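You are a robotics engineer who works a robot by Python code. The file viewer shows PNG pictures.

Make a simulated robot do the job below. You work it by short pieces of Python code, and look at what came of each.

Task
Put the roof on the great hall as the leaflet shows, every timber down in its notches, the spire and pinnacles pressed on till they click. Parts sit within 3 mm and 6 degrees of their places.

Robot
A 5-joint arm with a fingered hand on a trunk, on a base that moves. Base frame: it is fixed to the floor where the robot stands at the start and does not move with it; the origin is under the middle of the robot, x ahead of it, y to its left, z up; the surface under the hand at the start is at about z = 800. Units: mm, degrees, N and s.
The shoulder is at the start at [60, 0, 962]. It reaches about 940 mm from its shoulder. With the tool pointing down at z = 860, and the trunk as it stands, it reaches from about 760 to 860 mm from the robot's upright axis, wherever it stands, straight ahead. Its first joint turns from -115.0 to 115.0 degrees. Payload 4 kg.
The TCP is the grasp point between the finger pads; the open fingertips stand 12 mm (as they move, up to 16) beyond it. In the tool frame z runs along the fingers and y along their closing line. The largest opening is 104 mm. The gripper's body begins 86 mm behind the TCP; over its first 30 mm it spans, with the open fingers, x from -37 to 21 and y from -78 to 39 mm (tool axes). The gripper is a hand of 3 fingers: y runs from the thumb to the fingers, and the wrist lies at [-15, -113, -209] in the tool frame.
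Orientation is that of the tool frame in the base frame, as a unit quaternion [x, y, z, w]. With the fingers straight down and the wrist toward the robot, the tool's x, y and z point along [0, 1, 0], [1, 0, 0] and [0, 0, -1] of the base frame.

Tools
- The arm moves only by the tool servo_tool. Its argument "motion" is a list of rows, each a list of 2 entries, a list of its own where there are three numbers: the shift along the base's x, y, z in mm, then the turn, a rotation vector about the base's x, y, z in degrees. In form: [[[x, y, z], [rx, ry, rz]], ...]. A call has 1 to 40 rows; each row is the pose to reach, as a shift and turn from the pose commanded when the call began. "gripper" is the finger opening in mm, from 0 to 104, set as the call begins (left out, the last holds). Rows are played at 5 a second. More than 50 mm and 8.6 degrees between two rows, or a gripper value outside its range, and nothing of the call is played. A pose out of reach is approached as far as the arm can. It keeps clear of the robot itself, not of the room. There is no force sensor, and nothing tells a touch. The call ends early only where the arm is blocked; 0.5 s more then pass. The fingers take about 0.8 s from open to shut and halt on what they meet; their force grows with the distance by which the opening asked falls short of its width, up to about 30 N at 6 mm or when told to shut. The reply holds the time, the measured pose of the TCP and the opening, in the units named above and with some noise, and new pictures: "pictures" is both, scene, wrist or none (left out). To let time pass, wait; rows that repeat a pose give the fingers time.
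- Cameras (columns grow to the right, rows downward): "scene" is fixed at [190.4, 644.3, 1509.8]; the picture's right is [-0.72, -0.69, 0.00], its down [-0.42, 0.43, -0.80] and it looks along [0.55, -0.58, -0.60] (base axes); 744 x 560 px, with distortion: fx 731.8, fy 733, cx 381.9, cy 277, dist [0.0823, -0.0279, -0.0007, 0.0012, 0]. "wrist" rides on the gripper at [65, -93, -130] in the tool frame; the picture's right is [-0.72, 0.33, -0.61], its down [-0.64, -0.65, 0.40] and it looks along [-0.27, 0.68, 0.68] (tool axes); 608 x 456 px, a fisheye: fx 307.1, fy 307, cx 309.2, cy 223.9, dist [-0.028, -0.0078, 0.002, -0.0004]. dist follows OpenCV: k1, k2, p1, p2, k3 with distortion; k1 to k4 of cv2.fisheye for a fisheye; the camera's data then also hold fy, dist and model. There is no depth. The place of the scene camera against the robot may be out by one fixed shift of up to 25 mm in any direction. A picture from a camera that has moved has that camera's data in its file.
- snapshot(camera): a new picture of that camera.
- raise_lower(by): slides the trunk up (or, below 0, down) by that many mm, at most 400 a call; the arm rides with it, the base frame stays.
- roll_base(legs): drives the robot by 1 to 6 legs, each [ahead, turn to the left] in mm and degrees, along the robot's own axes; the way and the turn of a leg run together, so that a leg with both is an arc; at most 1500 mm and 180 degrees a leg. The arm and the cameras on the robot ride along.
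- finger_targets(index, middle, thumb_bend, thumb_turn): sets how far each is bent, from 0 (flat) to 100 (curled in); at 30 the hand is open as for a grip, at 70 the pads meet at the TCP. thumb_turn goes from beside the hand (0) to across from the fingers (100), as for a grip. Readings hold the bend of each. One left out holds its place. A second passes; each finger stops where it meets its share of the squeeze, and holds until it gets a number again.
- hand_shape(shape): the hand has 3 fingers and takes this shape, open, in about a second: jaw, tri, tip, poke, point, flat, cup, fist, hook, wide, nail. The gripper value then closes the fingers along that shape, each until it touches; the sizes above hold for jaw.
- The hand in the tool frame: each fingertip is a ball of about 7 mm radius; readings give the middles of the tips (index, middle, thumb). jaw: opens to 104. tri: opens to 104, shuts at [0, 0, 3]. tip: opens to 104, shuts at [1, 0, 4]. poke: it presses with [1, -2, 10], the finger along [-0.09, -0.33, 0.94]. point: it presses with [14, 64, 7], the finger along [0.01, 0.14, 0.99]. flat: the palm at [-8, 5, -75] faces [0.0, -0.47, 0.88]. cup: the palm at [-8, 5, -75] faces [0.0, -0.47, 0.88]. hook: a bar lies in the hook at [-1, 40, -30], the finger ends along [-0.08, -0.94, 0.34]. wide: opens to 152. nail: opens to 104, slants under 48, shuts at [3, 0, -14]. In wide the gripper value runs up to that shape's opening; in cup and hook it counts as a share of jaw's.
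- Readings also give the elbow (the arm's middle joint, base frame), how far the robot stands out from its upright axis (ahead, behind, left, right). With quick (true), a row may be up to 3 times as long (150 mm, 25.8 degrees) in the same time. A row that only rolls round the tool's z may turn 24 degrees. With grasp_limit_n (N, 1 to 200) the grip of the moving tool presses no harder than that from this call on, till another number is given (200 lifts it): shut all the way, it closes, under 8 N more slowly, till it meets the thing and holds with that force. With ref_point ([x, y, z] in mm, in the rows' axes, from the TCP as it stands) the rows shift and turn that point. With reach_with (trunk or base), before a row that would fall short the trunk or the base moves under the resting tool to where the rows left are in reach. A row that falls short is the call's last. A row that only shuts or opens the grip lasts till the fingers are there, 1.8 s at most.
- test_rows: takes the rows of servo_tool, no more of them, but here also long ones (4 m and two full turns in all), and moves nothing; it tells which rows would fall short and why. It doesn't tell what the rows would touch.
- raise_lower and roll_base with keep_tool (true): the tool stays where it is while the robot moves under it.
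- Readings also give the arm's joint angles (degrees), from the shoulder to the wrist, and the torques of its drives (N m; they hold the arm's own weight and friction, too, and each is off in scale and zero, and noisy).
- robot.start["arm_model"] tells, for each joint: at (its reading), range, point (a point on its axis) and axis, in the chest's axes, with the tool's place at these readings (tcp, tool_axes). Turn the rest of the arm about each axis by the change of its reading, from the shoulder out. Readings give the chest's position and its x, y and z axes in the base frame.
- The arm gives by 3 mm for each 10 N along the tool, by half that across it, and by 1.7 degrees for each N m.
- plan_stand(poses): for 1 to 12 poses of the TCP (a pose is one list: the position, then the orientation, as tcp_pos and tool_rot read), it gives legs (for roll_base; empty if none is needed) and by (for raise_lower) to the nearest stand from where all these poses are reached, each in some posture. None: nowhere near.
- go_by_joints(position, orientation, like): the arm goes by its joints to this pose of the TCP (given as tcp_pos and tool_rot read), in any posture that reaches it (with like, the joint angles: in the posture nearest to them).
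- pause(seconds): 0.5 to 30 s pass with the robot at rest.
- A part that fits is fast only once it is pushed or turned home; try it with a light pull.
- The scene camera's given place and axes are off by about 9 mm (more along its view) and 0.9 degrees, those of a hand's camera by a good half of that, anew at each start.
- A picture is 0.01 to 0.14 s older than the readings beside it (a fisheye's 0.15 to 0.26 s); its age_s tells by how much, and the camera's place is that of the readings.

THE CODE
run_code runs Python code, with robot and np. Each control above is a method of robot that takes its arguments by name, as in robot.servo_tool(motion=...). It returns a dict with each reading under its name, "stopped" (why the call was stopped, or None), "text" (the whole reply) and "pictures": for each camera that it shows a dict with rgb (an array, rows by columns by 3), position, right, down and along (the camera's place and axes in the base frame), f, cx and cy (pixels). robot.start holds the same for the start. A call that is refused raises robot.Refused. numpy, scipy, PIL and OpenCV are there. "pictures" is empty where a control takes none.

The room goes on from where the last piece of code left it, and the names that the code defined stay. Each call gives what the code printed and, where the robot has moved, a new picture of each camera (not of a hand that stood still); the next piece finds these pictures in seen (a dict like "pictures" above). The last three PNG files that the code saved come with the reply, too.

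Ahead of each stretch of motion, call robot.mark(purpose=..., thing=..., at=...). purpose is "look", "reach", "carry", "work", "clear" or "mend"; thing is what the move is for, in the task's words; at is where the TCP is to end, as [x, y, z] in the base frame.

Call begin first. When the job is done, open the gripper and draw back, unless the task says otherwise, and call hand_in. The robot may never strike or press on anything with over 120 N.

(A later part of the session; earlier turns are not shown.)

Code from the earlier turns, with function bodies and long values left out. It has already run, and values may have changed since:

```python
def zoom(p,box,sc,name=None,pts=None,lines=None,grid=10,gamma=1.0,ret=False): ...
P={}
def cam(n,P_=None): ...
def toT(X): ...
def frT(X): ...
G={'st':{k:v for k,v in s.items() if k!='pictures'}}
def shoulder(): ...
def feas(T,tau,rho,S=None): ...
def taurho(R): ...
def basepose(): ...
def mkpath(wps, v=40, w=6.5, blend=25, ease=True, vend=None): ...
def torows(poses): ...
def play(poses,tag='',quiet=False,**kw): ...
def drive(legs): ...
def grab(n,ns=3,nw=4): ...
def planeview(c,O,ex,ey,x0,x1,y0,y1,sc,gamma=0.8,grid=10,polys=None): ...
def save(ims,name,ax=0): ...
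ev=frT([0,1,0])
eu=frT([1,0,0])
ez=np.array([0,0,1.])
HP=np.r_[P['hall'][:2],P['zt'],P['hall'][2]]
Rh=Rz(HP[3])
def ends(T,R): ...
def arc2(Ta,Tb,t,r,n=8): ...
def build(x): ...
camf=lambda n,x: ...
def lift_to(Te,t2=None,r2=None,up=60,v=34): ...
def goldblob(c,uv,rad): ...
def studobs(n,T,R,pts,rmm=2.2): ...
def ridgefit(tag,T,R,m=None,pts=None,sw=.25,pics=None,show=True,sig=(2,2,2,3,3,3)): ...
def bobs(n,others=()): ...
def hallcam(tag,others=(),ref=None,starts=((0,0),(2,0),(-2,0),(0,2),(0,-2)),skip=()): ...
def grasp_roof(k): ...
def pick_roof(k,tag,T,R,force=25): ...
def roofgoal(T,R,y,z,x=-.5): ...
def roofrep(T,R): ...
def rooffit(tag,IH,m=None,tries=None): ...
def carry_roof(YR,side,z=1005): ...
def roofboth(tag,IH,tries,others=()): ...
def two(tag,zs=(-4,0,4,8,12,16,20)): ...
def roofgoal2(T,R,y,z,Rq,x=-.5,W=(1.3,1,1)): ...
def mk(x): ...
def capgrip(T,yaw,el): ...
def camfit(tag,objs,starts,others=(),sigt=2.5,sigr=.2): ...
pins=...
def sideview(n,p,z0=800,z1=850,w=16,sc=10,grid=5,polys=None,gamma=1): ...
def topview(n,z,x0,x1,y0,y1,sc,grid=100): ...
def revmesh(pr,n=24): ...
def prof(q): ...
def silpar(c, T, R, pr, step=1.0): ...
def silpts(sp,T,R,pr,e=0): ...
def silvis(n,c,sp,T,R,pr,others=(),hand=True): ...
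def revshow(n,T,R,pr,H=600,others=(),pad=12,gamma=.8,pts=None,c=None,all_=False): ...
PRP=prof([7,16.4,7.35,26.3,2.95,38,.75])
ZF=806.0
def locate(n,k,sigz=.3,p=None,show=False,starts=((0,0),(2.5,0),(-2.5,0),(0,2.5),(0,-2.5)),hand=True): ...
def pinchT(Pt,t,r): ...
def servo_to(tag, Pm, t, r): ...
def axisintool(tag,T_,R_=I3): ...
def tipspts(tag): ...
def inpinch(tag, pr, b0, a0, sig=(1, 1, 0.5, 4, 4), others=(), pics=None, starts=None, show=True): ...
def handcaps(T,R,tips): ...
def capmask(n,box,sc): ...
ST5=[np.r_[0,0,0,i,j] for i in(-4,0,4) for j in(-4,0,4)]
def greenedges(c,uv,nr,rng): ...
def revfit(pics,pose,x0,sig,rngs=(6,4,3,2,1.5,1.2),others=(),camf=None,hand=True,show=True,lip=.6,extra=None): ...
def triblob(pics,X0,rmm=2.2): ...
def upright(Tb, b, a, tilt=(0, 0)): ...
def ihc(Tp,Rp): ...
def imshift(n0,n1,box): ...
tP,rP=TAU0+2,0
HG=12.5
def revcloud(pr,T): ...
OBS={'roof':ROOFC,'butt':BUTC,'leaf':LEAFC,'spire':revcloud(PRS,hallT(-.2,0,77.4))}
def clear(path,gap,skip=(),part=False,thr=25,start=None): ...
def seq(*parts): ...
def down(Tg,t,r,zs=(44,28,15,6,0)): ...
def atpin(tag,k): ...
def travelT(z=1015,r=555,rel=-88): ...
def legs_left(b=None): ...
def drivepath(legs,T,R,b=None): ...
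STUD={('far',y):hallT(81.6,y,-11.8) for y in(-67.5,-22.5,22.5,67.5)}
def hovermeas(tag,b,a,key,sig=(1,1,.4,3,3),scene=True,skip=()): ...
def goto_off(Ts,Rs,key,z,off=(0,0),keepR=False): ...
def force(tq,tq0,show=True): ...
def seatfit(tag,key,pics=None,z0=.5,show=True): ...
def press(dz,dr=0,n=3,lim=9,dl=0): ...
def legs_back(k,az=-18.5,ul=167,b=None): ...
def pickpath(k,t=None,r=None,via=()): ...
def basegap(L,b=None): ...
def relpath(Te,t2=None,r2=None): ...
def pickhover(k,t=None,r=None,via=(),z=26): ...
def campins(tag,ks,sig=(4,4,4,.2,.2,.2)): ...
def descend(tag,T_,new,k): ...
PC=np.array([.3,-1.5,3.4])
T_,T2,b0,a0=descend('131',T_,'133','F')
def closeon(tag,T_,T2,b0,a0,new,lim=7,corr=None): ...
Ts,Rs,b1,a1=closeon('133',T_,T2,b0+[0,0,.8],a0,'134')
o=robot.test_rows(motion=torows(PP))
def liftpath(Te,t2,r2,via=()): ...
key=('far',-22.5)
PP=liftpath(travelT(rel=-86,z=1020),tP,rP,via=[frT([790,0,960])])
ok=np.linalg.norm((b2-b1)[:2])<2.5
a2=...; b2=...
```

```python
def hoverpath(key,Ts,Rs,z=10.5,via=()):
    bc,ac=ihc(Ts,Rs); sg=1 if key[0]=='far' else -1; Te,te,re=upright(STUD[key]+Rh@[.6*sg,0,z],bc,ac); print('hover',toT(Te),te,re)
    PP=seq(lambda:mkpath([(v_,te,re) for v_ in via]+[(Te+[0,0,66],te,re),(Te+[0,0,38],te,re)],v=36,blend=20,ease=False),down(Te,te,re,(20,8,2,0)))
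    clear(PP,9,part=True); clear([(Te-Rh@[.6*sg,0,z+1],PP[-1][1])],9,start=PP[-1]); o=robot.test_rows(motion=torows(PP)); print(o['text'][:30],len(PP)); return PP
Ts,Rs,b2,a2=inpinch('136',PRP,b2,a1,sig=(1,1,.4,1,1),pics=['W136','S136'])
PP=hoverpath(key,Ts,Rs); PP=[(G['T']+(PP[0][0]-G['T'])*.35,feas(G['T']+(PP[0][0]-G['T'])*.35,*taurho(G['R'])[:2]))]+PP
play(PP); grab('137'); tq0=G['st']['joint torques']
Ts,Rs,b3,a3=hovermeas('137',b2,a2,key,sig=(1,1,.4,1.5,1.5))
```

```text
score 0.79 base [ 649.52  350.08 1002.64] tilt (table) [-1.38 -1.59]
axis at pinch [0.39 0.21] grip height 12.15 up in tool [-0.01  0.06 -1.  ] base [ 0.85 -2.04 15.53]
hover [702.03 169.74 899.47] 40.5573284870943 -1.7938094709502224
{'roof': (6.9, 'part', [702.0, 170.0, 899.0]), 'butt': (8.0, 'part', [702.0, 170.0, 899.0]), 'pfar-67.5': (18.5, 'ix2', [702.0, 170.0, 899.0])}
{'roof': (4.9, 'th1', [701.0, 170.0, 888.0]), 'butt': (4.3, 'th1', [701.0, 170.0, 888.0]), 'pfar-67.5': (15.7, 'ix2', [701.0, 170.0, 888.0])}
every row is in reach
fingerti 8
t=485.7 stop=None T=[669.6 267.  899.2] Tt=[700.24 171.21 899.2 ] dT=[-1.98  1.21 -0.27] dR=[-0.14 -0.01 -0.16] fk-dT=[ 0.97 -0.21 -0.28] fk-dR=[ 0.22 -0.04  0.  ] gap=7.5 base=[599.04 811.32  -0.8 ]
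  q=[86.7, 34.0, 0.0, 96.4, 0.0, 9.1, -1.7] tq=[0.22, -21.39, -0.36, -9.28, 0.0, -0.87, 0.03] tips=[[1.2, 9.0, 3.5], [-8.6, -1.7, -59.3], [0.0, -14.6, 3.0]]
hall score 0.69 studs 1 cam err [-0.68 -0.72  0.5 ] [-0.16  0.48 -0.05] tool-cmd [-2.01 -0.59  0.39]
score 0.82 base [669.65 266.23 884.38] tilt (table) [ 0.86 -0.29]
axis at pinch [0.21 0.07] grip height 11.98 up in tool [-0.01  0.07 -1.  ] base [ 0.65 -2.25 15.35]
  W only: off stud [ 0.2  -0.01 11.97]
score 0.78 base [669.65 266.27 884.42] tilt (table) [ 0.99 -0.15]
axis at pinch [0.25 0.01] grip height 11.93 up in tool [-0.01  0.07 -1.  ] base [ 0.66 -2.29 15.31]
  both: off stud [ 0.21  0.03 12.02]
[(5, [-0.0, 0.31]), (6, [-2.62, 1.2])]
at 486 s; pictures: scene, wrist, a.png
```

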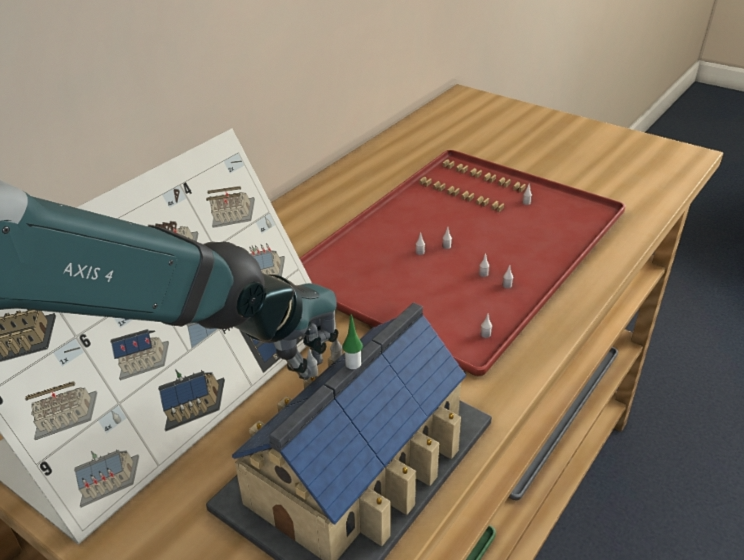

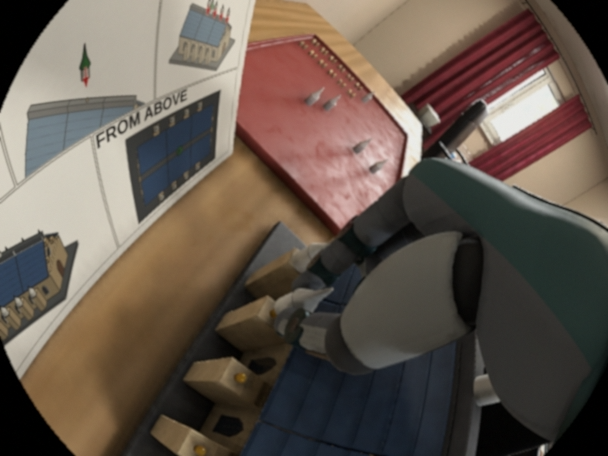

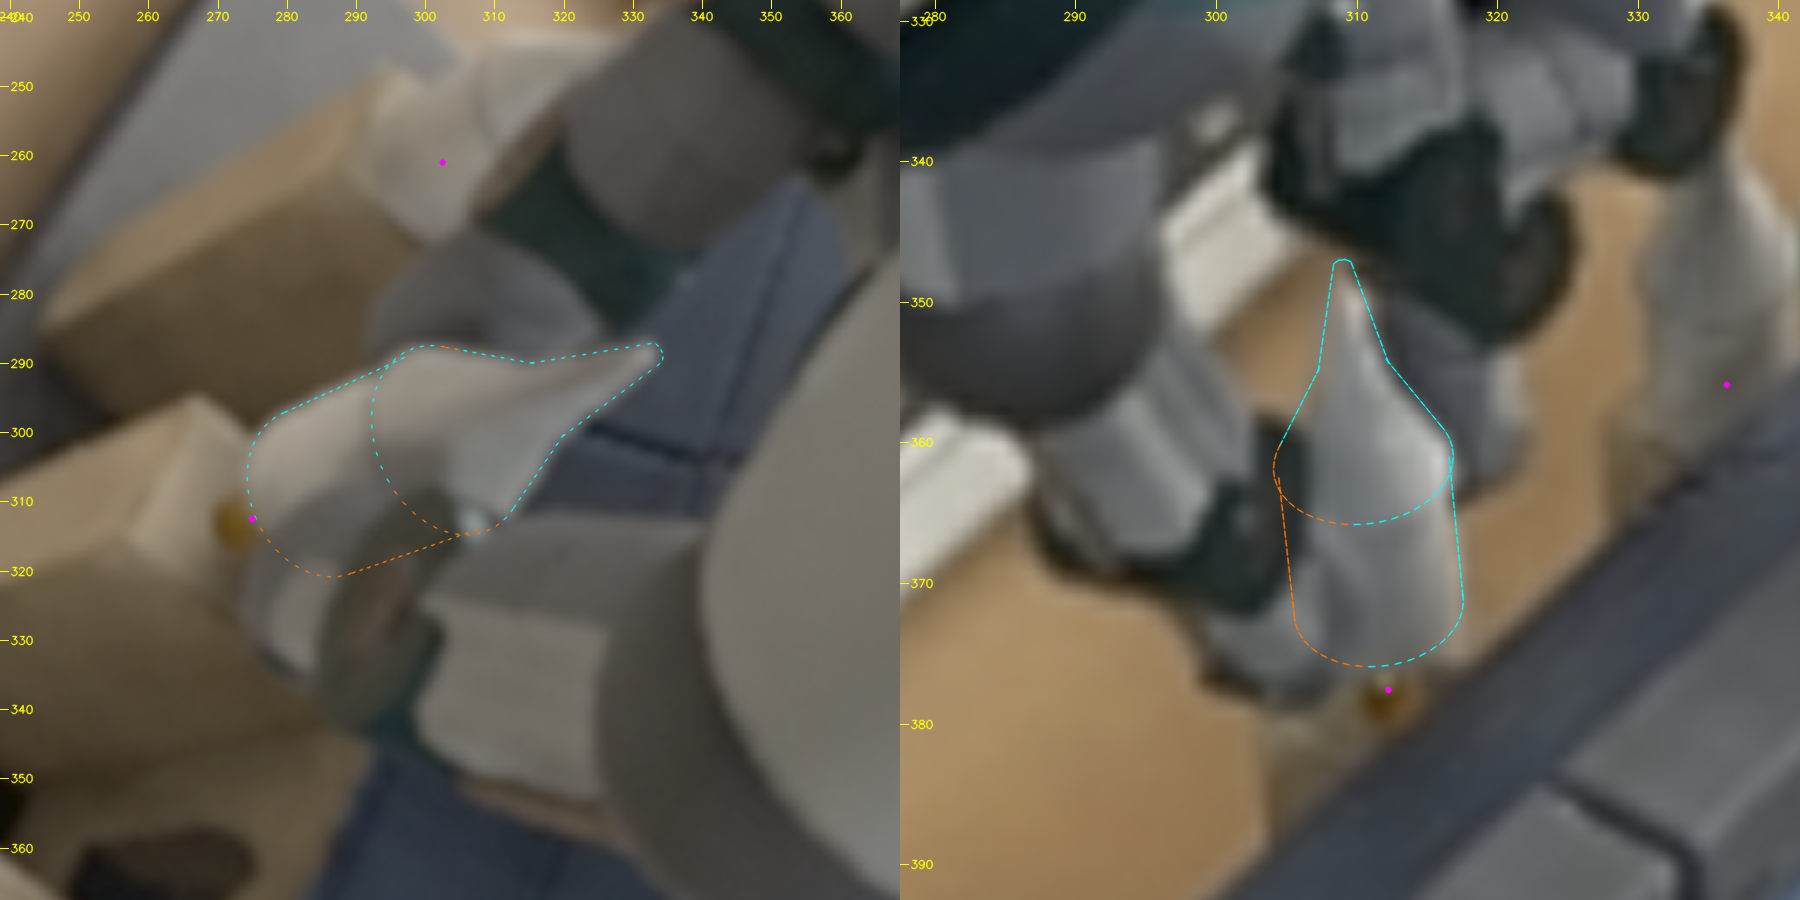

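```python
def insert(key,Ts,zend=-5,dr=.4,lim=8):
    t,r,_=taurho(G['R']); T0_=G['T'].copy(); off=Ts-STUD[key]; d=np.r_[(T0_-shoulder())[:2],0]; d/=np.linalg.norm(d); z0=off[2]; lat=-np.r_[off[:2],0]
    zs=[z for z in(z0-1.5,8.5,5.5,2.5,-.5,-3) if zend<z<=z0-1.5]; zs=sorted(set(zs),reverse=True)+[zend]
    ps=[T0_+lat+d*dr*np.clip((8-z)/6,0,1)+ez*(z-z0) for z in zs]
    robot.mark(purpose='work',thing='pinnacle',at=(T0_+lat-ez*z0).tolist())
    play([(p,feas(p,t,r)) for p in ps],gripper=0,grasp_limit_n=lim); return force(G['st']['joint torques'],tq0)
f=insert(key,Ts); grab('138'); hallcam('138',skip=(6,7)); seatfit('138',key)
save([zoom(cam('W138'),(250,260,360,360),7,ret=True,gamma=.6),revshow('S138',STUD[key],Rh,PRP,H=700,pad=15,all_=True)],'a.png',1)
```

```text
t=487.4 stop=None T=[669.3 265.4 887.1] Tt=[699.72 169.67 887.1 ] dT=[-2.16  0.06  4.65] dR=[-0.24 -0.13 -0.14] fk-dT=[ 1.36 -0.7  -0.6 ] fk-dR=[-0.03  0.01 -0.  ] gap=8.7 base=[598.75 811.37  -0.8 ]
  q=[86.7, 35.4, 0.0, 96.5, 0.0, 7.3, -1.7] tq=[0.57, -14.82, -0.28, -5.25, 0.03, 0.07, -0.05] tips=[[1.2, 9.0, 3.5], [-8.6, -1.7, -59.3], [0.0, -14.6, 3.0]]
force on hand: up 10.4  outward -0.9  left 0.5 res [-0.01  0.03 -0.  ]
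hall score 0.68 studs 1 cam err [ 0.24 -0.87  0.8 ] [ 0.31  0.5  -0.08] tool-cmd [-2.26 -0.7   3.97]
['W138'] [ 0.35 -0.15  0.48 -0.37 -0.13] 0.83
['S138'] [ 0.01  0.    0.71  0.   -0.01] 0.87
['W138', 'S138'] [ 0.31 -0.2   0.37 -0.19 -0.26] 0.85
at 487 s; pictures: scene, wrist, a.png
```

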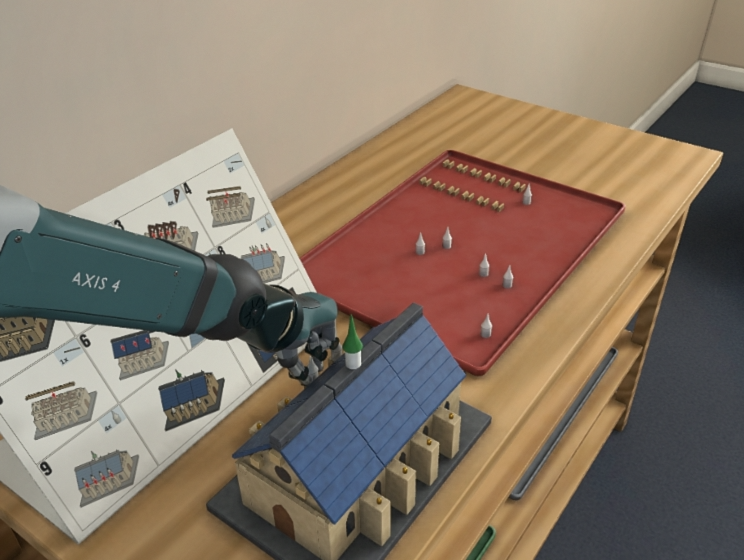

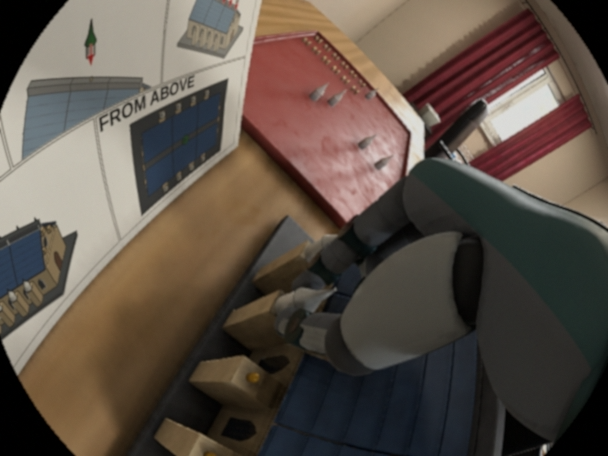

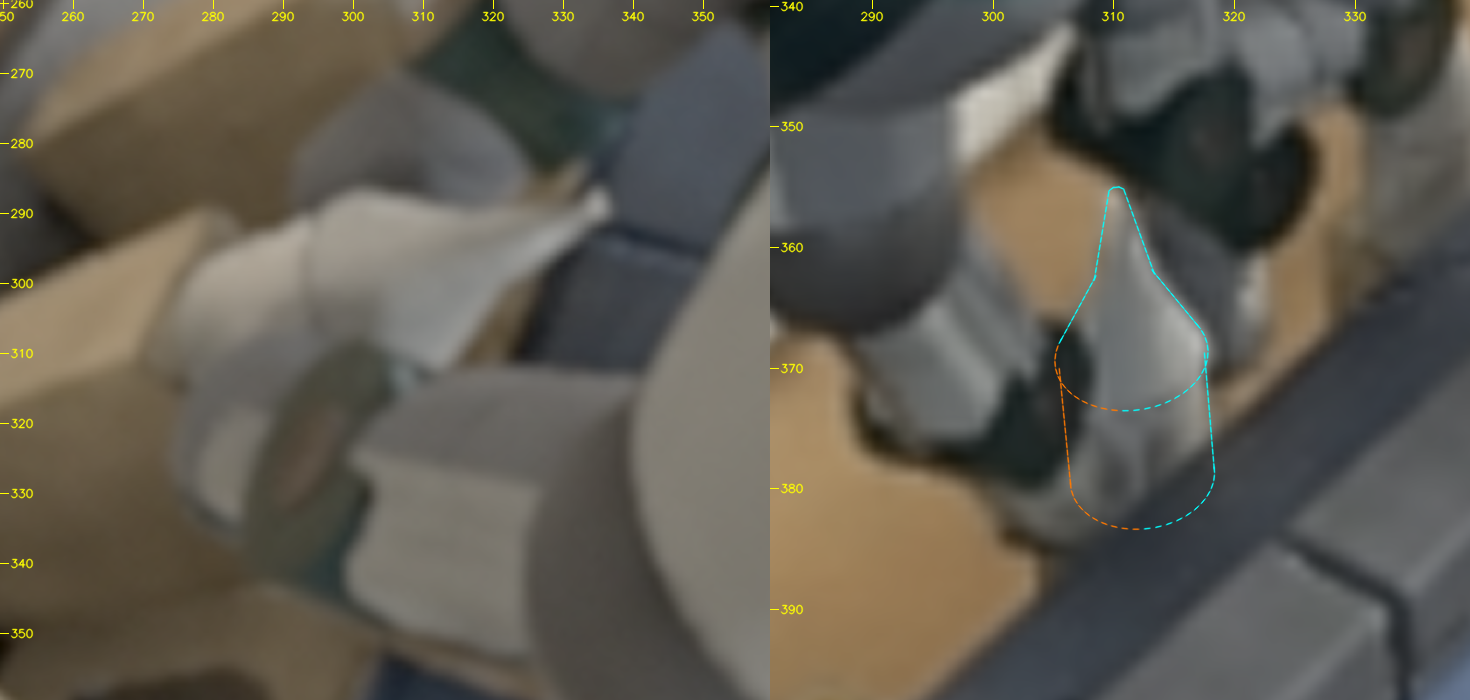

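```python
f=press(-8.3,0,n=3,lim=8); grab('139'); hallcam('139',skip=(6,7)); o=seatfit('139',key)
```

```text
t=488.4 stop=None T=[671.2 265.9 889.1] Tt=[701.67 169.9  889.1 ] dT=[-0.26  0.56 -1.65] dR=[ 0.09  0.02 -0.17] fk-dT=[-1.03  0.18  0.17] fk-dR=[-0.09 -0.08 -0.  ] gap=8.5 base=[598.58 811.59  -0.8 ]
  q=[86.7, 35.0, 0.0, 96.5, 0.0, 7.9, -1.7] tq=[0.5, -24.16, -0.38, -11.59, 0.02, -1.44, 0.05] tips=[[1.2, 9.0, 3.5], [-8.6, -1.7, -59.3], [0.0, -14.6, 3.0]]
force on hand: up -4.2  outward -0.8  left 0.4 res [-0.07  0.15 -0.01]
hall score 0.67 studs 1 cam err [ 0.98 -1.38 -1.7 ] [ 0.19  0.41 -0.09] tool-cmd [-2.16 -0.52 -3.19]
['W139'] [ 0.32 -0.11  0.41 -0.16 -0.14] 0.85
['S139'] [ 0.    0.    0.63  0.1  -0.04] 0.85
['W139', 'S139'] [ 0.28 -0.16  0.29  0.04 -0.26] 0.84
at 488 s; pictures: scene, wrist
```

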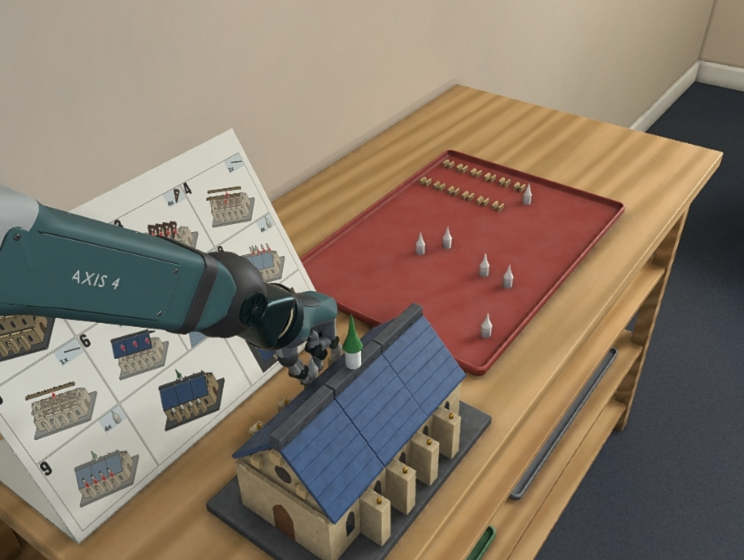

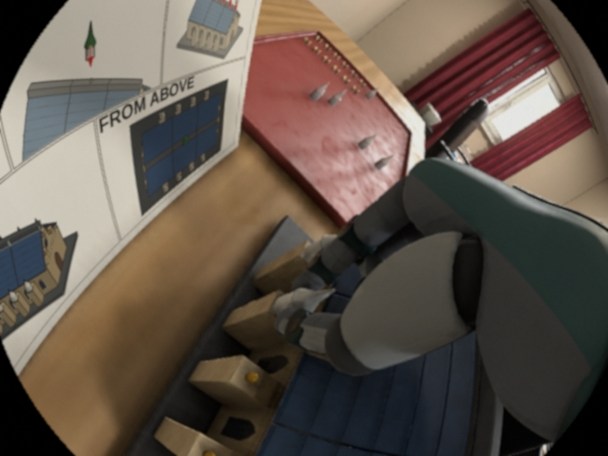

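```python
def leave(key,tag,k,tag2):
    OBS['p%s%g'%key]=revcloud(PRP,STUD[key]); PP=relpath(travelT(rel=-86,z=1020)); c=clear(PP,26); L=legs_back(k); basegap(L); c2=clear(drivepath(L,*PP[-1]),26,start=PP[-1],thr=60)
    assert min(v[0] for v in c.values())>2 and min([v[0] for v in c2.values()]+[99])>25
    robot.mark(purpose='clear',thing='pinnacle',at=PP[-1][0].tolist()); r_=play(PP,gripper=26,quiet=True); assert not r_['stopped']
    grab(tag,nw=0); seatfit(tag,key,pics=[['S'+tag]])
    robot.mark(purpose='reach',thing='pinnacle',at=[*pins[k],822]); drive(L); grab(tag2)
leave(key,'140','A','141')
def pickhover(k,t=None,r=None,via=(),z=26):
    t=tP if t is None else t; r=rP if r is None else r; Tg=pinchT(np.r_[pins[k],ZF+HG],t,r)
    return seq(lambda:mkpath([(v_,t,r) for v_ in via]+[(Tg+[0,0,78],t,r),(Tg+[0,0,z+1],t,r)],v=38,blend=18),[(Tg+[0,0,z],feas(Tg+[0,0,z],t,r))])
for via in([],[frT([660,-20,985])]):
    PP=pickhover('A',via=via); clear(PP,26,thr=60)
o=robot.test_rows(motion=torows(PP)); print(o['text'][:200],len(PP))
```

```text
{'roof': (4.7, 'th1', [702.0, 169.0, 891.0]), 'butt': (10.2, 'th1', [702.0, 169.0, 891.0]), 'pfar-67.5': (9.6, 'ix1', [702.0, 169.0, 891.0]), 'pfar-22.5': (4.3, 'th1', [702.0, 169.0, 893.0])}
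axis to table 351.6
{'spire': (31.2, 'ix2', [623.0, 257.0, 1020.0]), 'roof': (47.0, 'th1', [626.0, 259.0, 1020.0])}
['S140'] [-0.04 -0.04  0.22  0.24 -0.25] 0.92
t=499.0 stop=None T=[ 699.5  198.6 1019.2] Tt=[ 720.33   99.32 1019.2 ] dT=[0. 0. 0.] dR=[-0.08 -0.03 -0.01] fk-dT=[ 0.23 -1.   -0.31] fk-dR=[0.08 0.03 0.01] gap=27.4 base=[166.19   4.82  89.61]
  q=[87.7, 11.9, 0.0, 107.5, 0.0, 21.6, -0.3] tq=[0.32, -15.12, -0.34, -10.39, 0.01, -0.75, 0.03] tips=[[0.0, 19.8, 3.8], [-9.5, -4.9, -46.7], [-0.4, -22.1, 2.6]]
{'roof': (43.7, 'th1', [682.0, 37.0, 979.0]), 'A': (10.6, 'th1', [607.0, -85.0, 848.0])}
{'roof': (57.9, 'th1', [689.0, 37.0, 1001.0]), 'A': (10.6, 'th1', [607.0, -85.0, 848.0])}
every row is in reach
fingertips at the last pose, as now bent (base frame): [[633.0, -4.0, 845.0], [606.0, -7.0, 895.0], [593.0, 5.0, 844.0]] 11
at 499 s; pictures: scene, wrist
```

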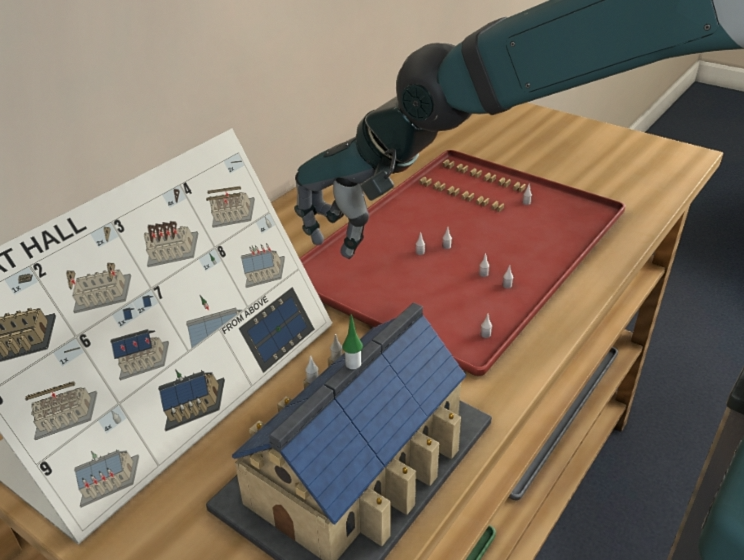

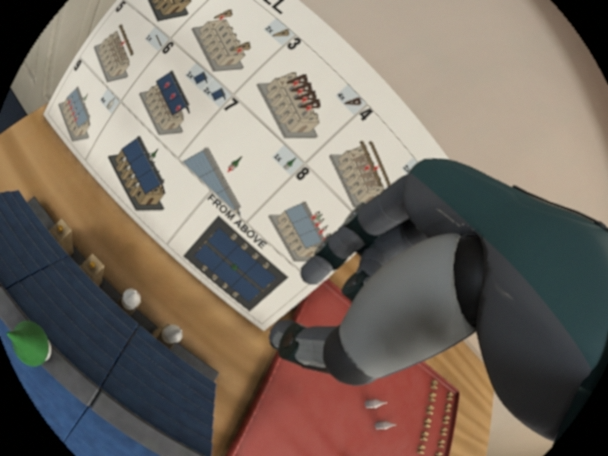

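```python
play(PP); grab('142'); T_,T2,b0,a0=atpin('142','A'); print(locate('W142','A',sigz=8,p=T_))
im1=planeview(cam('W142'),[0,0,816],eu,ev,550,640,-120,-40,8,gamma=.7,grid=10); im2=planeview(cam('S141'),[0,0,816],eu,ev,550,640,-120,-40,8,gamma=.7,grid=10)
save([im1,im2],'b.png',1)
```

```text
t=501.6 stop=None T=[612.9  -0.1 848. ] Tt=[606.92 -85.4  848.  ] dT=[-0.07 -0.17  0.05] dR=[-0.03 -0.04  0.09] fk-dT=[-0.95 -0.55 -0.68] fk-dR=[-0.07  0.16 -0.07] gap=27.4 base=[166.22   5.02  89.58]
  q=[110.4, 19.1, 0.0, 133.3, 0.0, -11.3, -0.2] tq=[0.7, -14.08, -0.32, -7.13, 0.04, -0.77, -0.01] tips=[[0.0, 19.8, 3.8], [-9.5, -4.9, -46.7], [-0.4, -22.1, 2.6]]
[611.53   1.12 806.01] 0.87 [611.66   0.6  806.  ] 0.88
axis at pinch [1.35 0.28] grip height 38.01 up in tool [-0.    0.03 -1.  ] base [ 1.65 -2.51 41.39]
(array([611.46,   1.21, 806.18]), 0.8698648268443516)
at 502 s; pictures: scene, wrist, a.png, b.png
```

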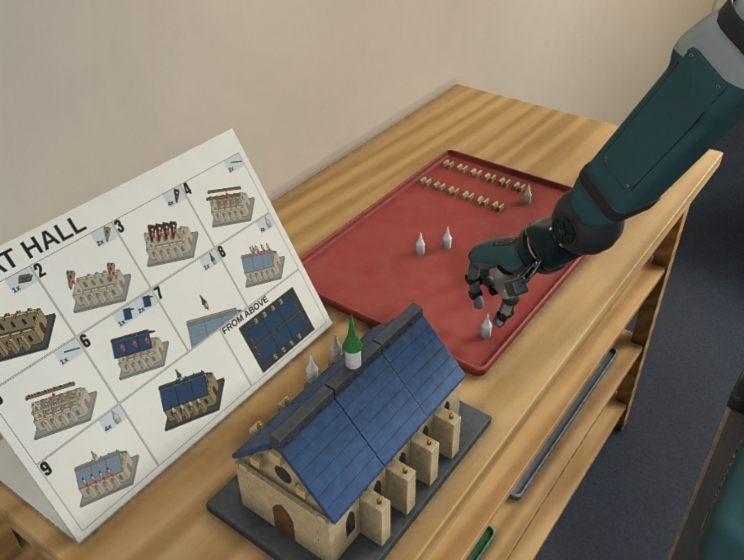

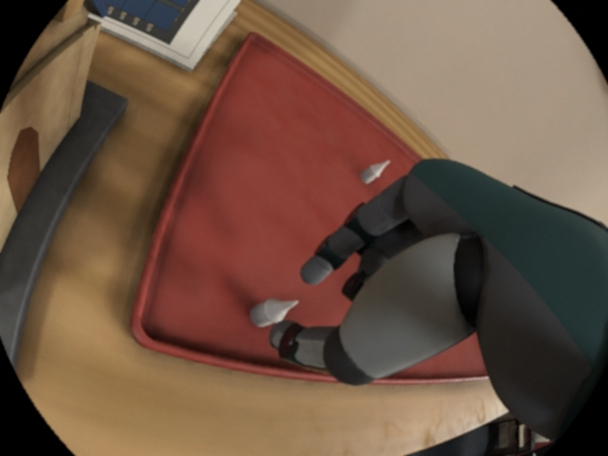

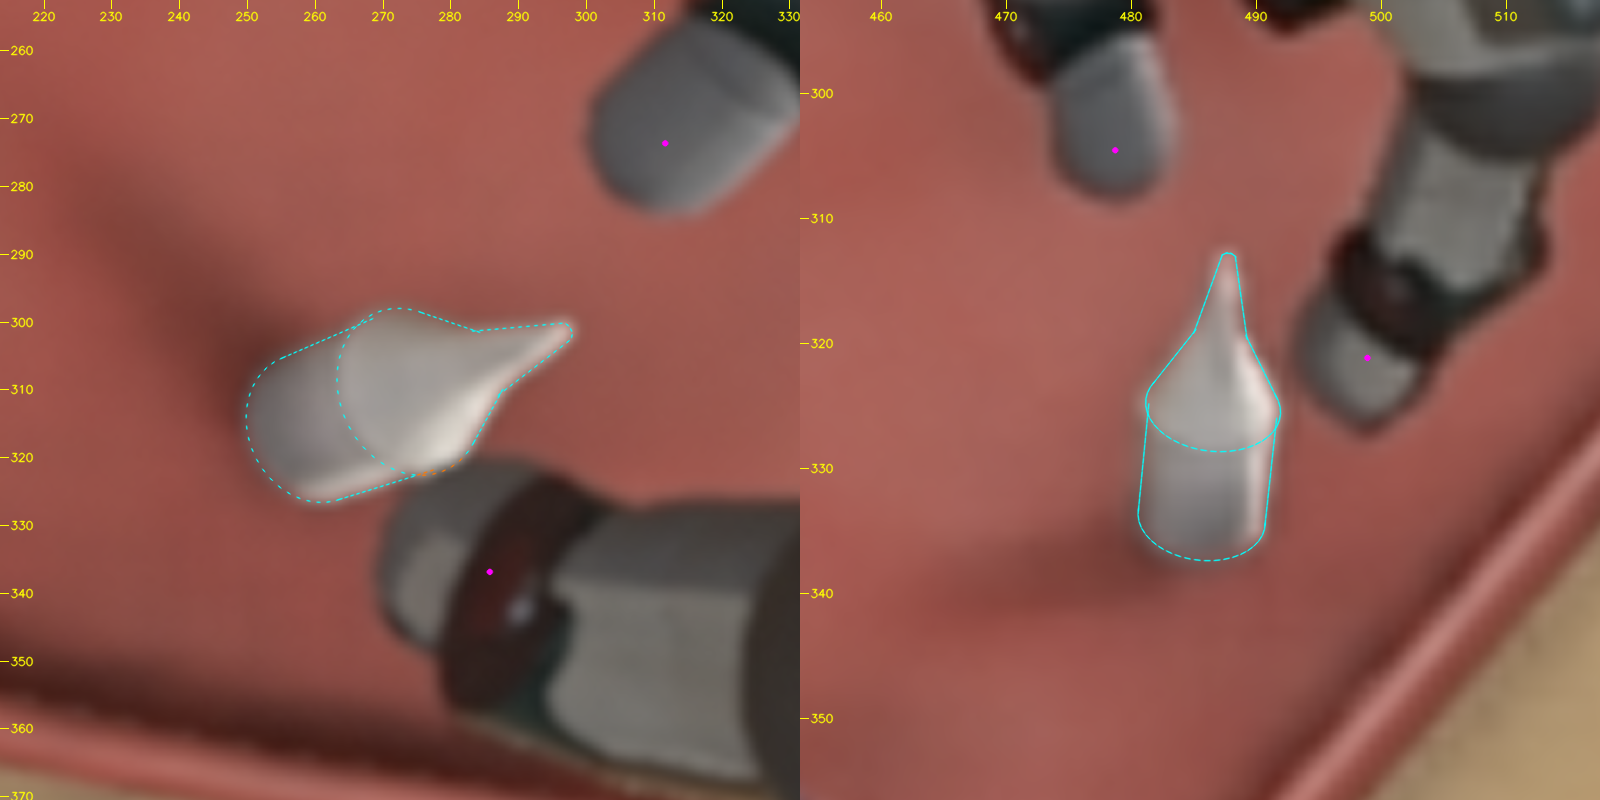

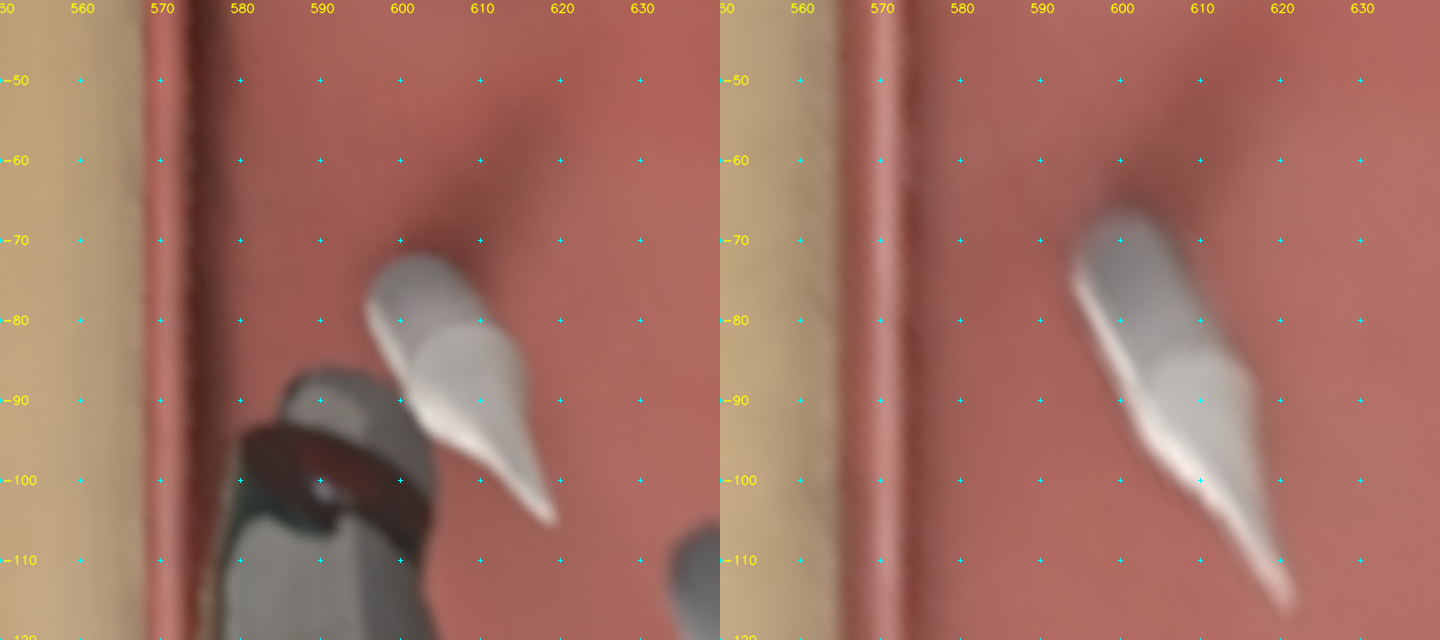

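```python
def pickfinish(tag,T_,k,n1,n2):
    T_,T2,b0,a0=descend(tag,T_,n1,k); h=(PC[2]-b0[2])/a0[2]; e=(b0+a0*h-PC)
    assert np.abs(e[:2]).max()<3 and 10<h<15.5
    corr=None if abs(e[0])<1.1 and abs(e[1])<1.8 and h<14 else [e[0]*.7,e[1]*.5,(h-HG)*.6]
    print('corr',corr); return closeon(n1,T_,T2,b0,a0,n2,corr=corr)
Ts,Rs,b1,a1=pickfinish('142',T_,'A','143','144')
del OBS['A']; PP=liftpath(travelT(rel=-86,z=1020),tP,rP,via=[frT([660,-20,985])]); clear(PP,12,part=True,thr=60); o=robot.test_rows(motion=torows(PP)); print(o['text'][:30],len(PP))
```

```text
shift [  0.57   1.26 -26.  ]
t=502.9 stop=None T=[612.9   1.5 821.4] Tt=[607.14 -83.81 821.4 ] dT=[-0.65  0.18 -0.55] dR=[-0.03 -0.04 -0.05] fk-dT=[-0.2  -0.54 -0.19] fk-dR=[ 0.05  0.14 -0.02] gap=27.4 base=[166.22   5.02  89.58]
  q=[110.2, 23.5, 0.0, 133.2, 0.0, -15.6, 0.0] tq=[0.54, -14.83, -0.31, -6.2, 0.05, -0.83, 0.0] tips=[[0.0, 19.8, 3.8], [-9.5, -4.9, -46.7], [-0.4, -22.1, 2.6]]
[612.11   0.36 806.1 ] 0.88 [611.64   0.65 806.  ] 0.89
axis at pinch [-0.51  0.37] grip height 12.9 up in tool [-0.    0.03 -1.  ] base [-0.2  -1.57 16.3 ]
corr None
t=504.4 stop=None T=[612.9   1.5 821.5] Tt=[607.14 -83.81 821.5 ] dT=[-0.65  0.18 -0.45] dR=[-0.03 -0.04 -0.05] fk-dT=[-0.19 -0.55 -0.27] fk-dR=[ 0.05  0.14 -0.02] gap=11.3 base=[166.22   5.02  89.58]
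  q=[110.2, 23.5, 0.0, 133.2, 0.0, -15.6, 0.0] tq=[0.54, -15.06, -0.35, -6.2, 0.03, -0.78, 0.01] tips=[[0.5, 10.8, 4.5], [-8.3, -3.9, -51.2], [0.7, -13.4, 2.8]]
score 0.88 base [611.42   0.83 806.52] tilt (table) [ 0.78 -1.16]
axis at pinch [-0.45  0.31] grip height 12.51 up in tool [-0.01  0.05 -1.  ] base [ 0.03 -1.87 15.89]
{}
every row is in reach
fingerti 12
at 504 s; pictures: scene, wrist, a.png
```

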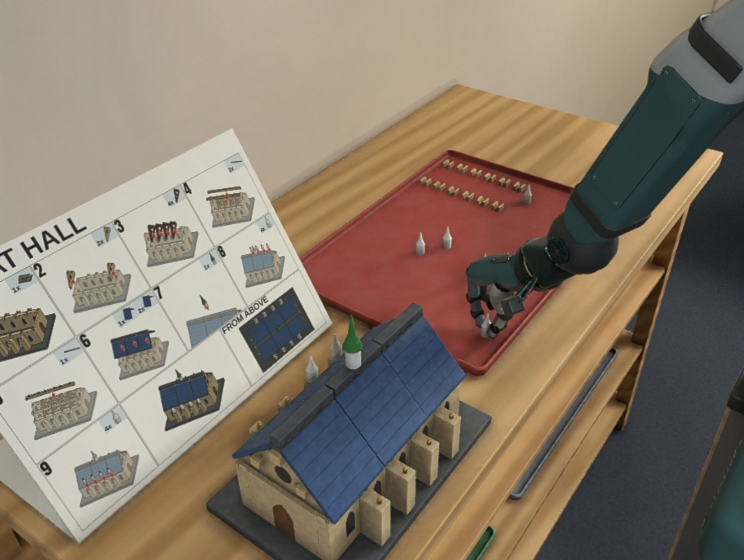

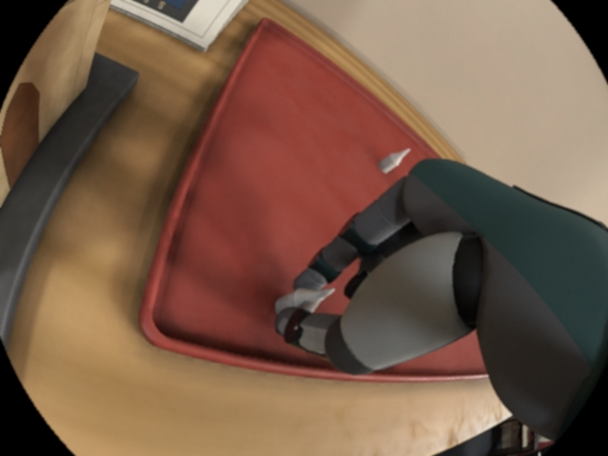

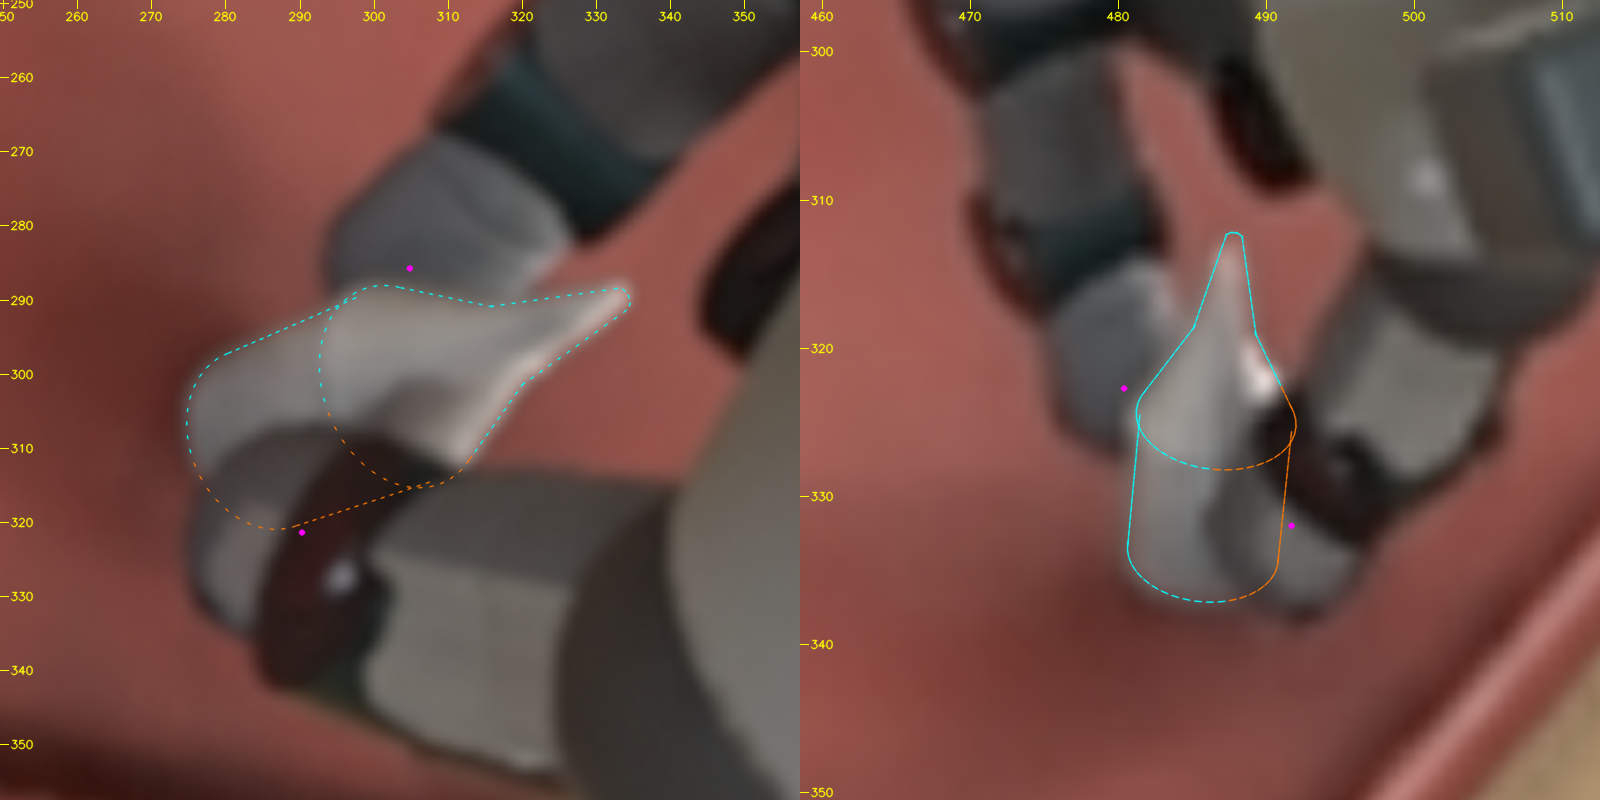

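```python
def legs_left(b=None):
    b=basepose() if b is None else b; d=(460-b[1])/np.sin(np.radians(b[2])); u=b[0]+d*np.cos(np.radians(b[2])); R=532-u
    return [[d,0],[R*np.radians(b[2]),-b[2]],[65,0]]
def carry_far(key,PP,b1,a1,n1,n2):
    robot.mark(purpose='carry',thing='pinnacle',at=(STUD[key]+[0,0,16]).tolist())
    r_=play(PP,quiet=True); assert not r_['stopped']; grab(n1,ns=0); Ts,Rs,b2,a2=inpinch(n1,PRP,b1,a1,starts=ST5[::4],sig=(1,1,.3,2,2))
    assert np.linalg.norm((b2-b1)[:2])<2.5
    L=legs_left(); basegap(L); c=clear(drivepath(L,G['T'],G['R']),12,part=True,thr=60); assert min([v[0] for v in c.values()]+[99])>25
    r_=drive(L); grab(n2); hallcam(n2,skip=SKIP)
    Ts,Rs,b2,a2=inpinch(n2,PRP,b2,a1,sig=(1,1,.4,1,1),pics=['W'+n2,'S'+n2]); print('in hall',Rh.T@(Ts-HP[:3]))
    save([revshow('W'+n2,Ts,Rs,PRP,H=700,pad=25,all_=True,gamma=.65),revshow('S'+n2,Ts,Rs,PRP,H=700,pad=20,all_=True)],'a.png',1); return Ts,Rs,b2,a2
def easein(PP): T1=G['T']+(PP[0][0]-G['T'])*.35; return [(T1,feas(T1,*taurho(G['R'])[:2]))]+PP
key=('far',22.5); SKIP=(6,7)
Ts,Rs,b2,a2=carry_far(key,PP,b1,a1,'145','146'); PP=easein(hoverpath(key,Ts,Rs))
```

```text
score 0.83 base [ 699.72  198.24 1005.39] tilt (table) [-0.82 -0.47]
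axis at pinch [-0.46  0.9 ] grip height 12.45 up in tool [-0.01  0.02 -1.  ] base [-0.04 -0.85 15.85]
axis to table 357.6
{'roof': (40.2, 'part', [631.0, 266.0, 1020.0]), 'spire': (44.9, 'md3', [631.0, 266.0, 1020.0])}
t=515.0 stop=None T=[ 651.   358.9 1021.4] Tt=[ 694.61  264.81 1021.4 ] dT=[0. 0. 0.] dR=[-0.06 -0.01 -0.04] fk-dT=[ 0.52  0.18 -0.44] fk-dR=[0.06 0.01 0.04] gap=10.2 base=[600.1  818.85  -0.34]
  q=[87.6, 11.8, 0.0, 107.3, 0.0, 22.0, -0.1] tq=[0.3, -15.11, -0.37, -10.44, 0.02, -0.78, 0.05] tips=[[1.1, 10.8, 4.3], [-8.1, -2.9, -58.8], [0.4, -12.2, 2.0]]
hall score 0.65 studs 3 cam err [-3.35  0.79 -0.83] [ 0.16 -0.36  0.05] tool-cmd [-1.35 -1.31 -1.72]
score 0.79 base [ 650.63  357.64 1004.73] tilt (table) [-1.72 -1.71]
axis at pinch [0.13 1.63] grip height 11.56 up in tool [-0.03  0.06 -1.  ] base [ 0.72 -0.58 14.94]
in hall [ 75.59  70.66 120.53]
hover [701.59 217.19 899.51] 40.56976412848025 -2.8319589684453335
{'roof': (6.3, 'part', [702.0, 217.0, 900.0]), 'butt': (8.0, 'part', [702.0, 217.0, 900.0]), 'pfar-22.5': (20.9, 'ix2', [702.0, 217.0, 900.0])}
{'roof': (4.1, 'th1', [701.0, 217.0, 888.0]), 'butt': (5.0, 'ix1', [701.0, 217.0, 888.0]), 'pfar-22.5': (18.0, 'ix2', [701.0, 217.0, 888.0])}
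every row is in reach
fingerti 7
at 515 s; pictures: scene, wrist, a.png
```

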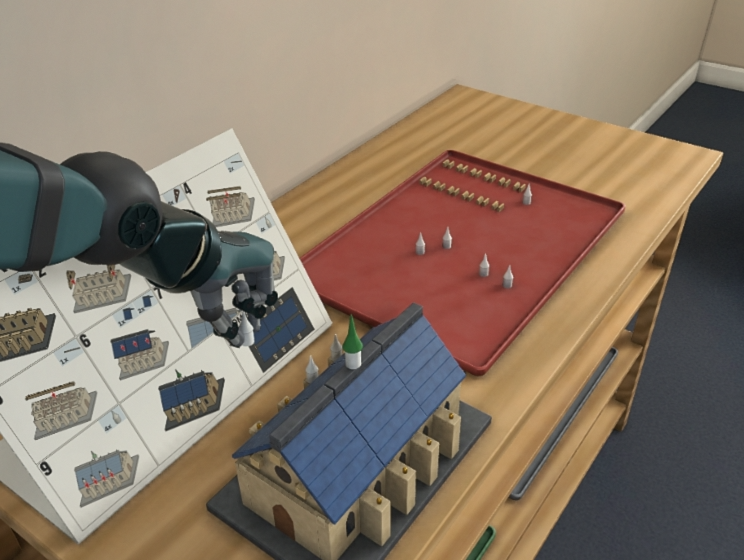

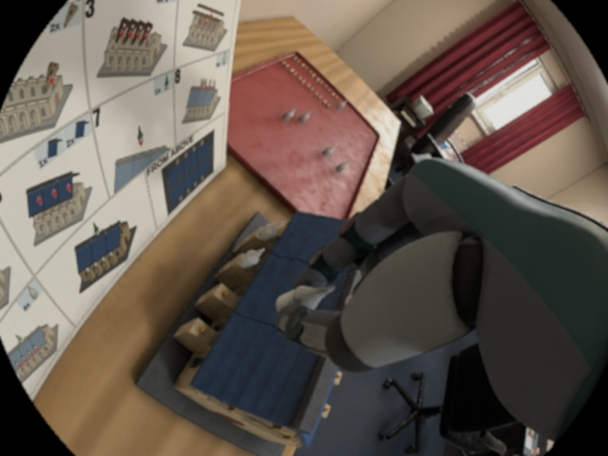

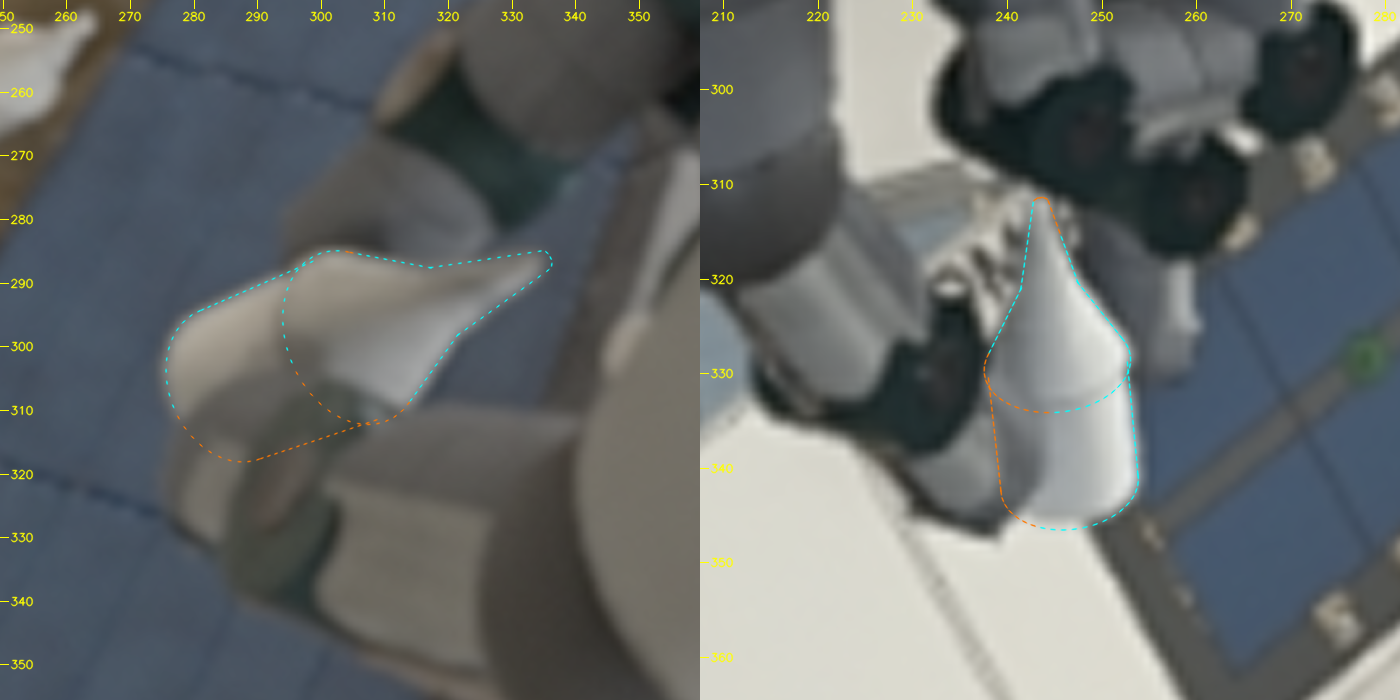

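```python
play(PP); grab('147'); tq0=G['st']['joint torques']
Ts,Rs,b3,a3=hovermeas('147',b2,a2,key,sig=(1,1,.4,1.5,1.5),skip=(5,6,7))
```

```text
t=517.0 stop=None T=[664.8 311.9 900. ] Tt=[701.74 216.34 900.  ] dT=[ 0.27 -0.81  0.49] dR=[-0.14 -0.31 -0.12] fk-dT=[-0.7   0.43 -0.81] fk-dR=[-0.04  0.12 -0.11] gap=10.1 base=[599.99 818.77  -0.38]
  q=[87.0, 28.7, 0.0, 105.5, 0.0, 5.0, -2.6] tq=[-0.07, -19.35, -0.27, -8.65, 0.02, -0.9, 0.06] tips=[[1.1, 10.8, 4.3], [-8.1, -2.9, -58.8], [0.0, -12.6, 2.3]]
hall score 0.67 studs 1 cam err [-0.18 -1.88 -0.61] [ 0.04  0.29 -0.09] tool-cmd [-1.73 -1.76 -1.55]
score 0.83 base [663.52 310.8  883.  ] tilt (table) [-0.73 -3.16]
axis at pinch [0.08 1.94] grip height 11.6 up in tool [-0.05  0.12 -0.99] base [ 0.98 -0.92 14.9 ]
  W only: off stud [ 0.28 -0.02 10.59]
score 0.81 base [663.38 310.47 883.13] tilt (table) [ 0.35 -1.45]
axis at pinch [0.12 1.9 ] grip height 11.45 up in tool [-0.03  0.09 -1.  ] base [ 0.77 -0.63 14.8 ]
  both: off stud [ 0.1  -0.32 10.72]
[(4, [0.24, 0.24]), (5, [-3.14, 0.84])]
at 517 s; pictures: scene, wrist, a.png
```

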